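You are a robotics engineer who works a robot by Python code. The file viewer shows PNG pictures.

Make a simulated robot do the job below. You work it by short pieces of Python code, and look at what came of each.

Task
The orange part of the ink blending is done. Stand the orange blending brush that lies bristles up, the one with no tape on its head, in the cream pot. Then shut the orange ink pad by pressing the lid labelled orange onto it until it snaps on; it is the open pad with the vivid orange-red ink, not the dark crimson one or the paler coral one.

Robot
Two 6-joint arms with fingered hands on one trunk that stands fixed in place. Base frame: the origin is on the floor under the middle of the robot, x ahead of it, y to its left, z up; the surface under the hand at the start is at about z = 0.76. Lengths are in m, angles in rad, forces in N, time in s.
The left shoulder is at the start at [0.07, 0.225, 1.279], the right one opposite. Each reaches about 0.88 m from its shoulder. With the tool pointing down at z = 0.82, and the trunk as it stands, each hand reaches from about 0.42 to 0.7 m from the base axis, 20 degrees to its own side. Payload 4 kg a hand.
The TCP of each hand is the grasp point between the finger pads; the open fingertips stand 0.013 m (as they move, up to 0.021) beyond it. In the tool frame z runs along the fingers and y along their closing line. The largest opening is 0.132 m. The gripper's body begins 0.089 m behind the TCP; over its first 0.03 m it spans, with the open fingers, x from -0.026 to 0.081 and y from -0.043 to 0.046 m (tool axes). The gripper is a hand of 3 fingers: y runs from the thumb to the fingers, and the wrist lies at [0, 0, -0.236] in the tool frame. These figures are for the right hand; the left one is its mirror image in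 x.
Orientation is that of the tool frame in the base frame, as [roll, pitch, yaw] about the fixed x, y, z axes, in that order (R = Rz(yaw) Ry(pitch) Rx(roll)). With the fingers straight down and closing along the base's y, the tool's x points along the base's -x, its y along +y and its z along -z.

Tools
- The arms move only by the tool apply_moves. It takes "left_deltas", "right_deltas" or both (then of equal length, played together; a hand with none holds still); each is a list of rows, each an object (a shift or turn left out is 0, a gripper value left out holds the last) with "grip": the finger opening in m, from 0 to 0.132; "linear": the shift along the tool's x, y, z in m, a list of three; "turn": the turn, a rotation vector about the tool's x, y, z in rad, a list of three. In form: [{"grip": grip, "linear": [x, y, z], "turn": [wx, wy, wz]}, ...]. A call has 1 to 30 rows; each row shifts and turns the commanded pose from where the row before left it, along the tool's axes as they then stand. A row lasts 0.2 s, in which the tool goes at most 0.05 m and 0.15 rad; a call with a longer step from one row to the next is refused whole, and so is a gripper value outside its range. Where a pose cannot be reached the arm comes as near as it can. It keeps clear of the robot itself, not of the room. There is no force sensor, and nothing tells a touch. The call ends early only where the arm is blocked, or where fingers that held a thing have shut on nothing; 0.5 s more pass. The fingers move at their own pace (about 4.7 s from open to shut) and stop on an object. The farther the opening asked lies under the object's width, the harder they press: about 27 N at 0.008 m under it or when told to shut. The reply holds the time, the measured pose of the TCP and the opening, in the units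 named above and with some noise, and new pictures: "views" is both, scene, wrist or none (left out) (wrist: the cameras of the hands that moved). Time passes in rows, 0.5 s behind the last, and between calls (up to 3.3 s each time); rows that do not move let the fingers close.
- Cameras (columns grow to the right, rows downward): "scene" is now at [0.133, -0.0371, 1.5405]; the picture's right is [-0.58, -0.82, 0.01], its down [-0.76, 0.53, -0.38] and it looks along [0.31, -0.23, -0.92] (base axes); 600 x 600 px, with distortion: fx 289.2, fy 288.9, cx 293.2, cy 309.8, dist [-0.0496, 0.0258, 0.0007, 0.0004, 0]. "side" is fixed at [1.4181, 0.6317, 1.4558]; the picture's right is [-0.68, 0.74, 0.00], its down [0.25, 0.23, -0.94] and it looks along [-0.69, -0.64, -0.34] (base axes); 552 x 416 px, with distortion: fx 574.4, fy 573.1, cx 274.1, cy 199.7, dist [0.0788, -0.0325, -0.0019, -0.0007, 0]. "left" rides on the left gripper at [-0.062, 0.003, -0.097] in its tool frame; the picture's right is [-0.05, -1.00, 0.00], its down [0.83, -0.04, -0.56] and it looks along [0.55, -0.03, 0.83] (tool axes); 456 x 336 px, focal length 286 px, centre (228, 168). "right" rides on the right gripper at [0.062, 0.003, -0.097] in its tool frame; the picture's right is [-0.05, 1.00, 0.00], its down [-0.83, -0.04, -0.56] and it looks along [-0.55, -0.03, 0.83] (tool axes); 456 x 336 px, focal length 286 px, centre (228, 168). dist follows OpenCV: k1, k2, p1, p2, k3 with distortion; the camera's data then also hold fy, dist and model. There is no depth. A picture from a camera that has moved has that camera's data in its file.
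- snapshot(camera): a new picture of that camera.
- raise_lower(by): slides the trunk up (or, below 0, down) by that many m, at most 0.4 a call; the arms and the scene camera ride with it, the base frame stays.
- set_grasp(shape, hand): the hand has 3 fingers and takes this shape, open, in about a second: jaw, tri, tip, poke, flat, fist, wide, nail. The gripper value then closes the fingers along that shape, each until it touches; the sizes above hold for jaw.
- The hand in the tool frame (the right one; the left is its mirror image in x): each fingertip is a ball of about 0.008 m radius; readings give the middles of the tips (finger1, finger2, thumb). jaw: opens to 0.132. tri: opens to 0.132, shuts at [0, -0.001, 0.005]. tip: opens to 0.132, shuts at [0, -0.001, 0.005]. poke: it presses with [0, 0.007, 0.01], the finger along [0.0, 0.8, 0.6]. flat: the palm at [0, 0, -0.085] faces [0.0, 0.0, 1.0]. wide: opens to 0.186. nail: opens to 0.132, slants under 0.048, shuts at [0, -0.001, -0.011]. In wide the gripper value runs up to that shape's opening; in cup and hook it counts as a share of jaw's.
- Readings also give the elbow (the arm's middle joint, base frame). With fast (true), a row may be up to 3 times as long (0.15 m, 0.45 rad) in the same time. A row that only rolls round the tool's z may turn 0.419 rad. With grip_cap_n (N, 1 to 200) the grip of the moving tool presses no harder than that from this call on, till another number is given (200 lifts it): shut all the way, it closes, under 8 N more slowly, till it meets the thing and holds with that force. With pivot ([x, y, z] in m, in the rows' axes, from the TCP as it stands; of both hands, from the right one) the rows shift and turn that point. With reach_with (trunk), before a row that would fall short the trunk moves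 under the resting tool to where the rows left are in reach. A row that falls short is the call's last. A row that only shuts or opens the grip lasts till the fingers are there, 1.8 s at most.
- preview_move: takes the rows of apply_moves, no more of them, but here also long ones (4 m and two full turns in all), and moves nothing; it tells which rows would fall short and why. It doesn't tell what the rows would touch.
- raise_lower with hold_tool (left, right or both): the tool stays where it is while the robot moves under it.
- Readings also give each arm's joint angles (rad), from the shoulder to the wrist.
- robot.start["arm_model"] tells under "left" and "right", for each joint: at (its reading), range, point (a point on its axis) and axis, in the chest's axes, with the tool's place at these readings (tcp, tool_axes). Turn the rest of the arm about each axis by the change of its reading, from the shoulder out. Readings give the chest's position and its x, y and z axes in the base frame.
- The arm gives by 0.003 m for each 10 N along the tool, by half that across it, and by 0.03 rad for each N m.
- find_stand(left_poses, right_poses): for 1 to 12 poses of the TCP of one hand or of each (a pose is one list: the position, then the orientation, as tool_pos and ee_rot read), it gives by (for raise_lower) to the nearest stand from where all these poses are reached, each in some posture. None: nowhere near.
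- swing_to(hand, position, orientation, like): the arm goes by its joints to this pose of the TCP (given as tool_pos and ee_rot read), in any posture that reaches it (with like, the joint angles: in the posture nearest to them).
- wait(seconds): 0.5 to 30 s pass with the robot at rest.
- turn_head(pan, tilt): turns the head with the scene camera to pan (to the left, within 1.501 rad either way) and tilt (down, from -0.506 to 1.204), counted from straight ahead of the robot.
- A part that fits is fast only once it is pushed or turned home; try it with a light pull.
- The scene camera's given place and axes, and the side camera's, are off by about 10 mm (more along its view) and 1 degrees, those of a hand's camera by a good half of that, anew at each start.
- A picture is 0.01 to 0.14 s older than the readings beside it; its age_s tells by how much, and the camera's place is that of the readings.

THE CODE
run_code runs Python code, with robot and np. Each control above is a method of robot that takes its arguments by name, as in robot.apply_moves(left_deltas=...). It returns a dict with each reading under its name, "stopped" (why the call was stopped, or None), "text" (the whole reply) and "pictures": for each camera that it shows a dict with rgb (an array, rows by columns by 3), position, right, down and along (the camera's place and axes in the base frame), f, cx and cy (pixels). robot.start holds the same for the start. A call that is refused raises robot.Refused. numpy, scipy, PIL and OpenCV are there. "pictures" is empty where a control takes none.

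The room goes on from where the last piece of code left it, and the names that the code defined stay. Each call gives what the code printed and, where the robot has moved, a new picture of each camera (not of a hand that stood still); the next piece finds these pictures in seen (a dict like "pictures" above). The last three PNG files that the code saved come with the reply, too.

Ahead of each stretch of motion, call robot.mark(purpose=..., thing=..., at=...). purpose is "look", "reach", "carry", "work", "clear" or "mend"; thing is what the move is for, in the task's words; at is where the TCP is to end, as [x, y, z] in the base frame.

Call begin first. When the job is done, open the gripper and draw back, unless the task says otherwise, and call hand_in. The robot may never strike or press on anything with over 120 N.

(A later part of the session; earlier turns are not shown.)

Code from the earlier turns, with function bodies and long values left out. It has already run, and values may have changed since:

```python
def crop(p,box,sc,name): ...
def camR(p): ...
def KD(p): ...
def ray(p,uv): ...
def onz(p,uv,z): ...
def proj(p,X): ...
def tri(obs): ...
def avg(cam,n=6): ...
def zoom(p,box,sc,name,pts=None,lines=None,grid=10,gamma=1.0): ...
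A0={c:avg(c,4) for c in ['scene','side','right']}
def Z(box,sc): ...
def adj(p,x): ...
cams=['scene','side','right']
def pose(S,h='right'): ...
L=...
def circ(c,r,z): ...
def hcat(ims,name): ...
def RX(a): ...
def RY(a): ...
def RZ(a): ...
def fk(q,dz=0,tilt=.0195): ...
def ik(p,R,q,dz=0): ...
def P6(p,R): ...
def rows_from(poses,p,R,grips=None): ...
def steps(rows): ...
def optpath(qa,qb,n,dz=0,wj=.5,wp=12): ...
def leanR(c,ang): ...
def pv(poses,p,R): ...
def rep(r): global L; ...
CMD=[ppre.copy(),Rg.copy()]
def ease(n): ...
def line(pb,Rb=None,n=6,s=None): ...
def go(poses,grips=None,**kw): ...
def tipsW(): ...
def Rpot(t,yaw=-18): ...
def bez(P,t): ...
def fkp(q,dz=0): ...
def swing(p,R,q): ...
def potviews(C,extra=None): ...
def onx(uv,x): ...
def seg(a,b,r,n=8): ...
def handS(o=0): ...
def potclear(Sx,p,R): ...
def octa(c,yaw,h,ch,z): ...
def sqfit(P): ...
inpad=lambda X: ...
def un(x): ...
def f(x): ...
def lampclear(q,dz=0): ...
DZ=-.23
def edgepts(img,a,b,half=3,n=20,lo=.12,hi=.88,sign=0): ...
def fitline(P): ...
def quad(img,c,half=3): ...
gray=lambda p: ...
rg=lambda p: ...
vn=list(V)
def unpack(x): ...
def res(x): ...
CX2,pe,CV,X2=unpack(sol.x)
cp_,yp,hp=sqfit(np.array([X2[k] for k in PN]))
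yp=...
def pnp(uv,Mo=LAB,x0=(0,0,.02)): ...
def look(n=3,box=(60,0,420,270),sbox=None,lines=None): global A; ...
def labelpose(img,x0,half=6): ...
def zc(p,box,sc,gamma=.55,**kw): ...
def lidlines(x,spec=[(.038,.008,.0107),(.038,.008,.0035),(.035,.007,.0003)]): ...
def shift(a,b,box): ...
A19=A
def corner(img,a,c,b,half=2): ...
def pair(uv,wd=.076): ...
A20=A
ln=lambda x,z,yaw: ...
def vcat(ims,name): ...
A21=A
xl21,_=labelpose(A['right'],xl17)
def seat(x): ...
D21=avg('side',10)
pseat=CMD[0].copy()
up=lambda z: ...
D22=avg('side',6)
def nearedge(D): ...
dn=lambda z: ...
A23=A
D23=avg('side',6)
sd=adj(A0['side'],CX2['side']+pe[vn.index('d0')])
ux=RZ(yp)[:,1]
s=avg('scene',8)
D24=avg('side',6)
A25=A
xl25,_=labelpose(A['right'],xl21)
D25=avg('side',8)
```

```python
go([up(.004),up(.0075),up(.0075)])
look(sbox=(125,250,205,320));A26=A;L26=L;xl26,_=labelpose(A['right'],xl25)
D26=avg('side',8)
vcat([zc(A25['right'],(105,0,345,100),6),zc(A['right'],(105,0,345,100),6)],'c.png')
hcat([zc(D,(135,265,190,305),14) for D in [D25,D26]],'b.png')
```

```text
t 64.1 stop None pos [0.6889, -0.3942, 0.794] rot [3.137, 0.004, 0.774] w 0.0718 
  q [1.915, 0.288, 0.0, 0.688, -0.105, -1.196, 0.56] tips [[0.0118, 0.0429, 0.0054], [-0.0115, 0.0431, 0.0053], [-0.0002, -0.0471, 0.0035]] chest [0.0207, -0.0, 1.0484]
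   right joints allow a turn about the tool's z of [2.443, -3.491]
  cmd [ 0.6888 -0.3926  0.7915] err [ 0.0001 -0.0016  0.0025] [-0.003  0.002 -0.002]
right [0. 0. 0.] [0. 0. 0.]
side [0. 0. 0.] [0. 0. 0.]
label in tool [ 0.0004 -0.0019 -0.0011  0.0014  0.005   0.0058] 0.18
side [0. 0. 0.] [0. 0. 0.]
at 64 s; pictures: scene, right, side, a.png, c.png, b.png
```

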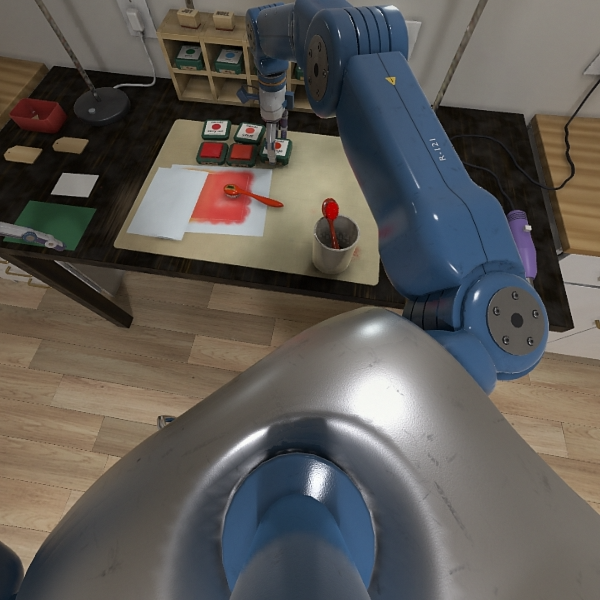

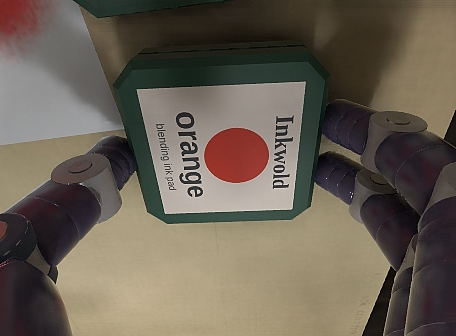

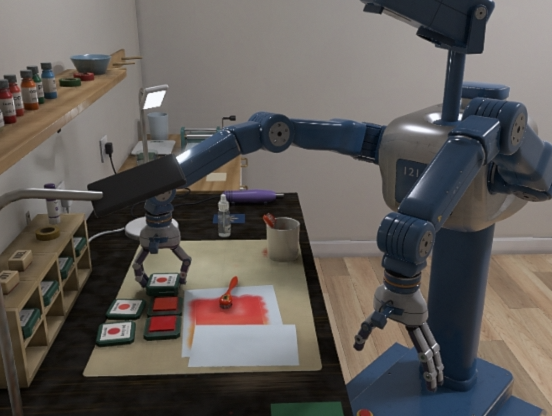

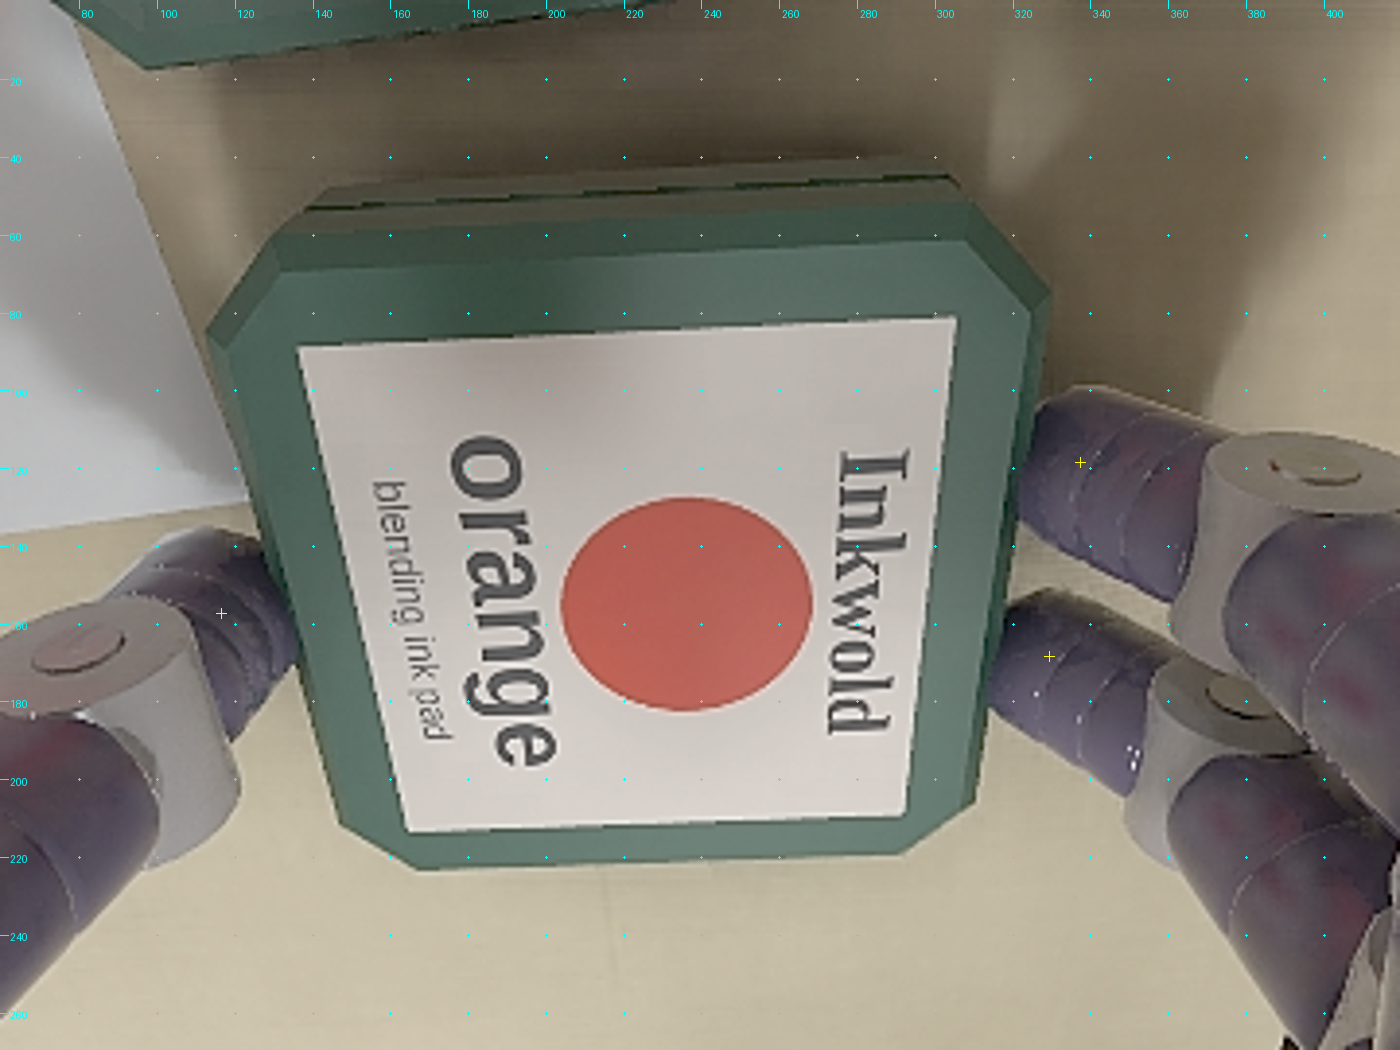

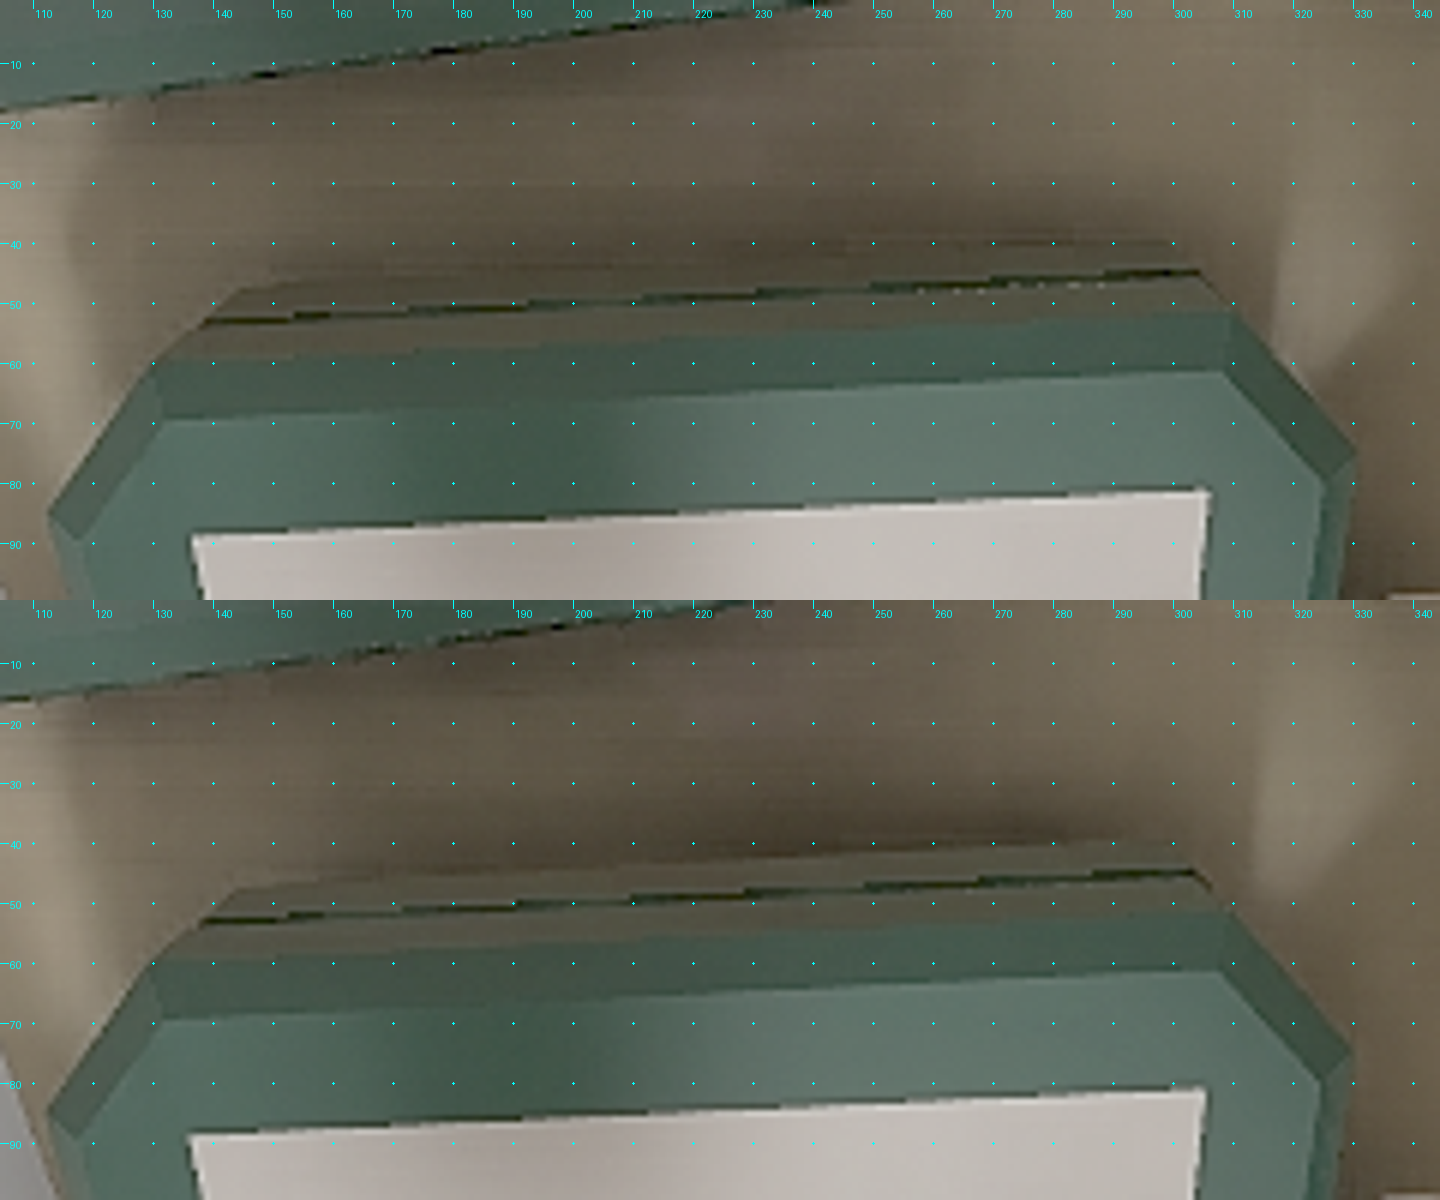

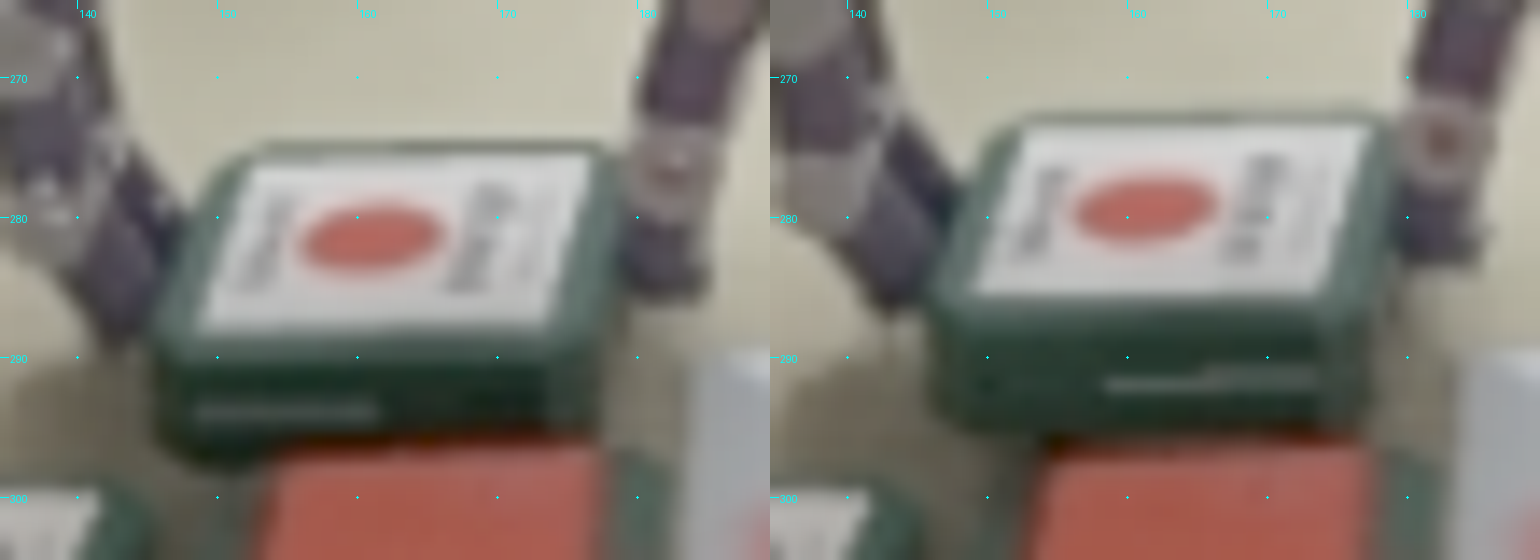

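```python
robot.mark(purpose='carry',thing='shut orange ink pad back onto the mat',at=[float(pseat[0]),float(pseat[1]),.786])
go([up(.0035),up(.0004)])
pend=np.array([.60,-.365,.885])
robot.mark(purpose='clear',thing='shut orange ink pad',at=[float(v) for v in pend])
pa=pseat+[0,0,.0004]
ps=[up(.0004)]*2+[(bez([pa,pa+[0,0,.07],pend],s),CMD[1]) for s in ease(8)]
print(pv(ps,*CMD),lampclear(ik(pend,CMD[1],np.array(L['right_joint angles']),DZ)[0],DZ))
go(ps,grips=[.088,.088,None]+[.11]*7,grip_cap_n=200)
E={c:avg(c,6) for c in cams}
hcat([zc(D,(85,185,335,385),3.6,gamma=.8,grid=0) for D in [A0['side'],E['side']]],'a.png')
zoom(E['scene'],(110,100,450,295),4.2,'b.png',grid=0,gamma=.8)
zoom(E['side'],(135,265,190,305),14,'c.png',gamma=.6);print(nearedge(E['side']))
```

```text
t 64.9 stop None pos [0.6907, -0.3936, 0.7864] rot [3.139, 0.004, 0.774] w 0.0719 
  q [1.894, 0.288, 0.0, 0.67, -0.098, -1.194, 0.557] tips [[0.0118, 0.0429, 0.0054], [-0.0115, 0.0431, 0.0053], [-0.0002, -0.0471, 0.0035]] chest [0.0206, 0.0001, 1.0484]
   right joints allow a turn about the tool's z of [2.443, -3.491]
  cmd [ 0.6888 -0.3926  0.7844] err [ 0.0019 -0.001   0.002 ] [-0.002  0.004 -0.002]
every row is in reach 0.175
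t 68.1 stop None pos [0.6001, -0.3631, 0.8835] rot [3.128, -0.005, 0.771] w 0.1078 
  q [2.45, 0.34, 0.0, 1.388, -0.305, -1.019, 0.731] tips [[0.0117, 0.0623, 0.0067], [-0.0118, 0.0621, 0.0048], [-0.0001, -0.0644, 0.004]] chest [0.0206, -0.0, 1.0484]
   right joints allow a turn about the tool's z of [2.269, -3.665]
  cmd [ 0.6   -0.365  0.885] err [ 0.0001  0.0019 -0.0015] [-0.003 -0.01  -0.005]
scene [0. 0. 0.] [0. 0. 0.]
side [0. 0. 0.] [0. 0. 0.]
right [0. 0. 0.] [0. 0. 0.]
(np.float64(287.91), array([288.11, 288.05, 288.05, 287.96, 287.84, 287.85, 287.79, 287.64]))
at 68 s; pictures: scene, right, side, a.png, b.png, c.png
```

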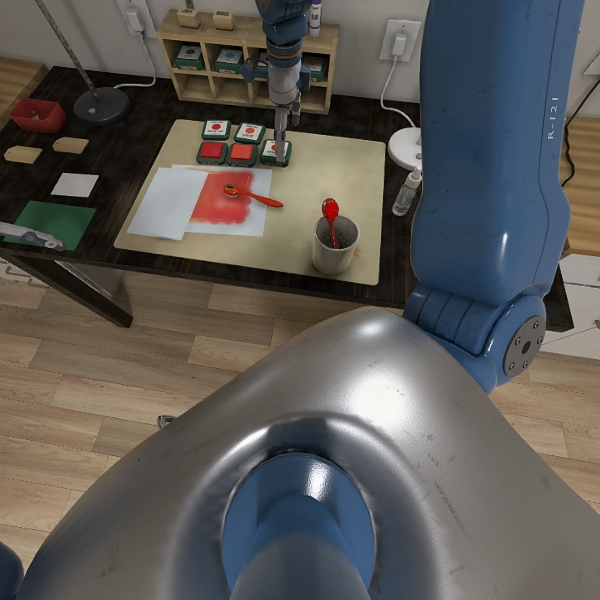

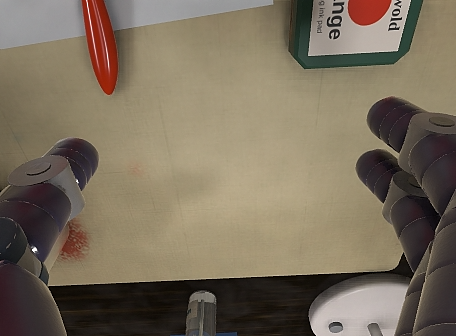

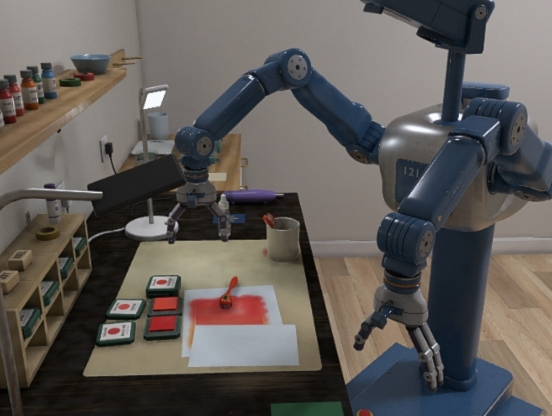

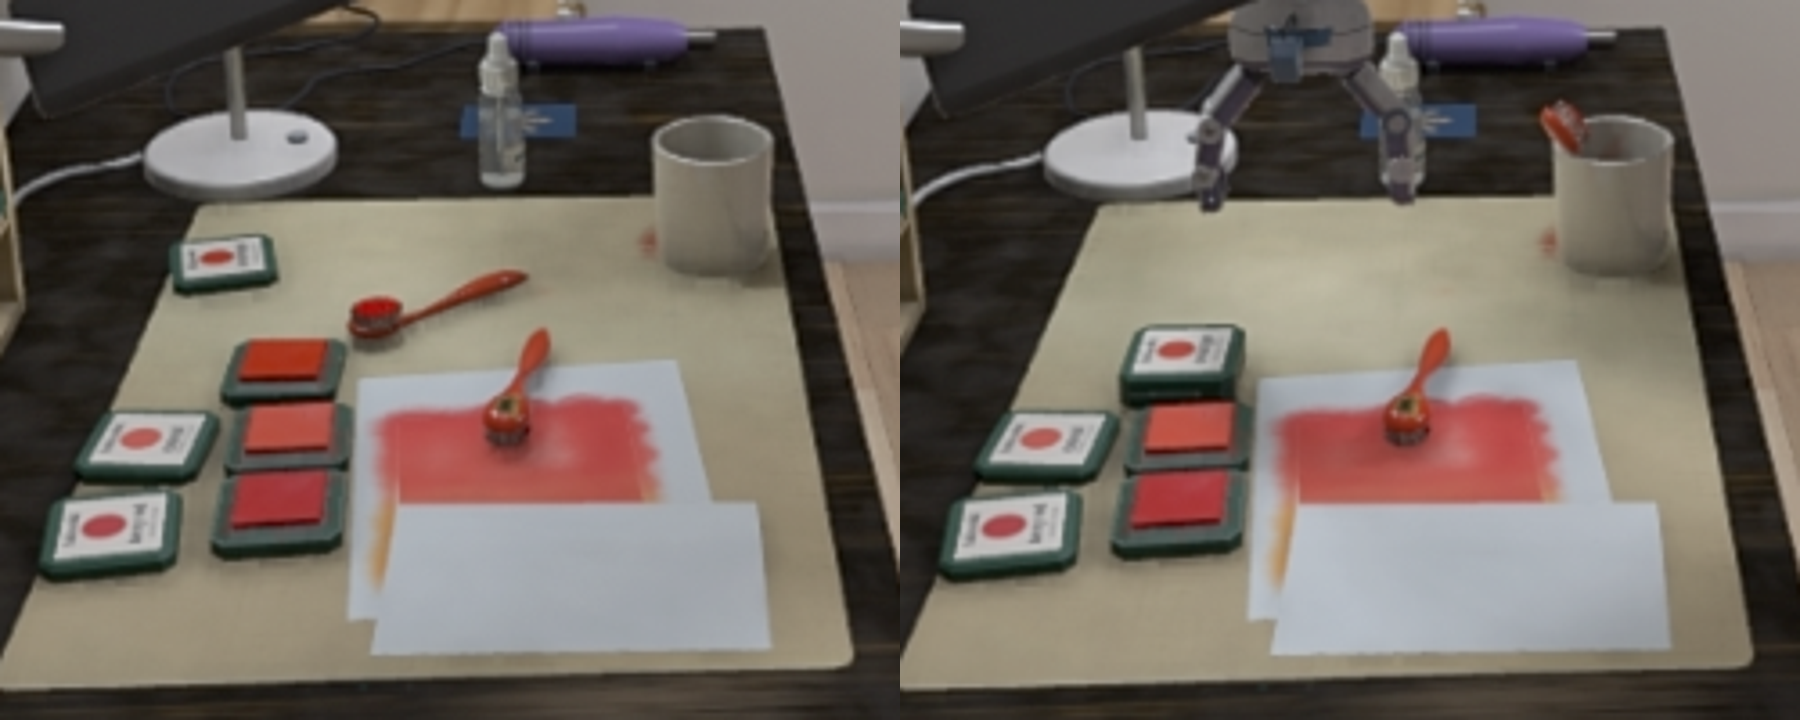

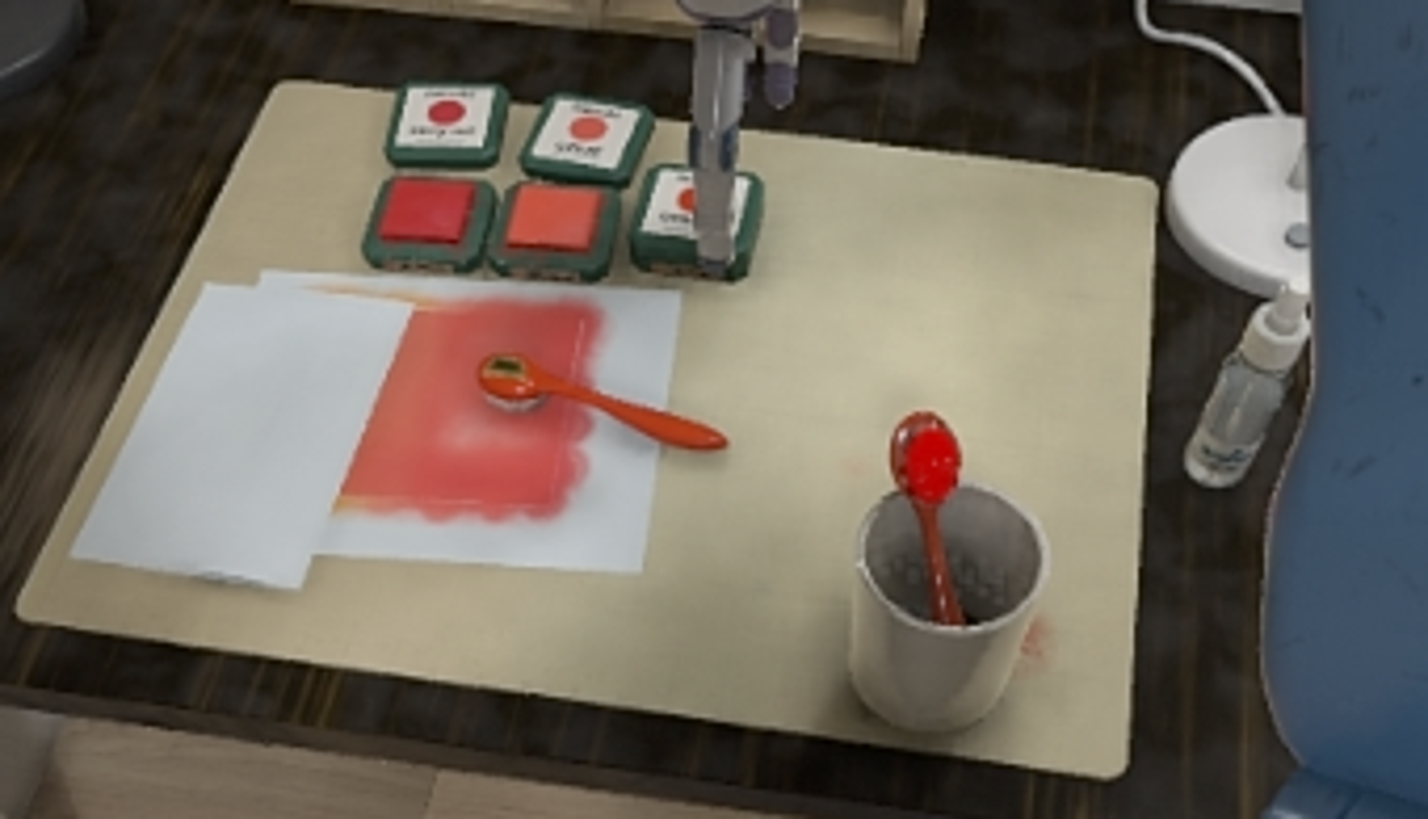

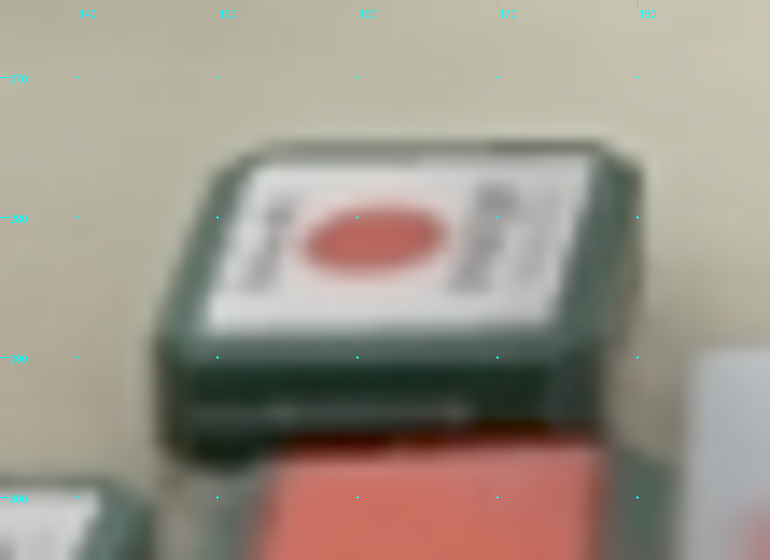

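Request:
hand_in()

```text
Handed in.
```

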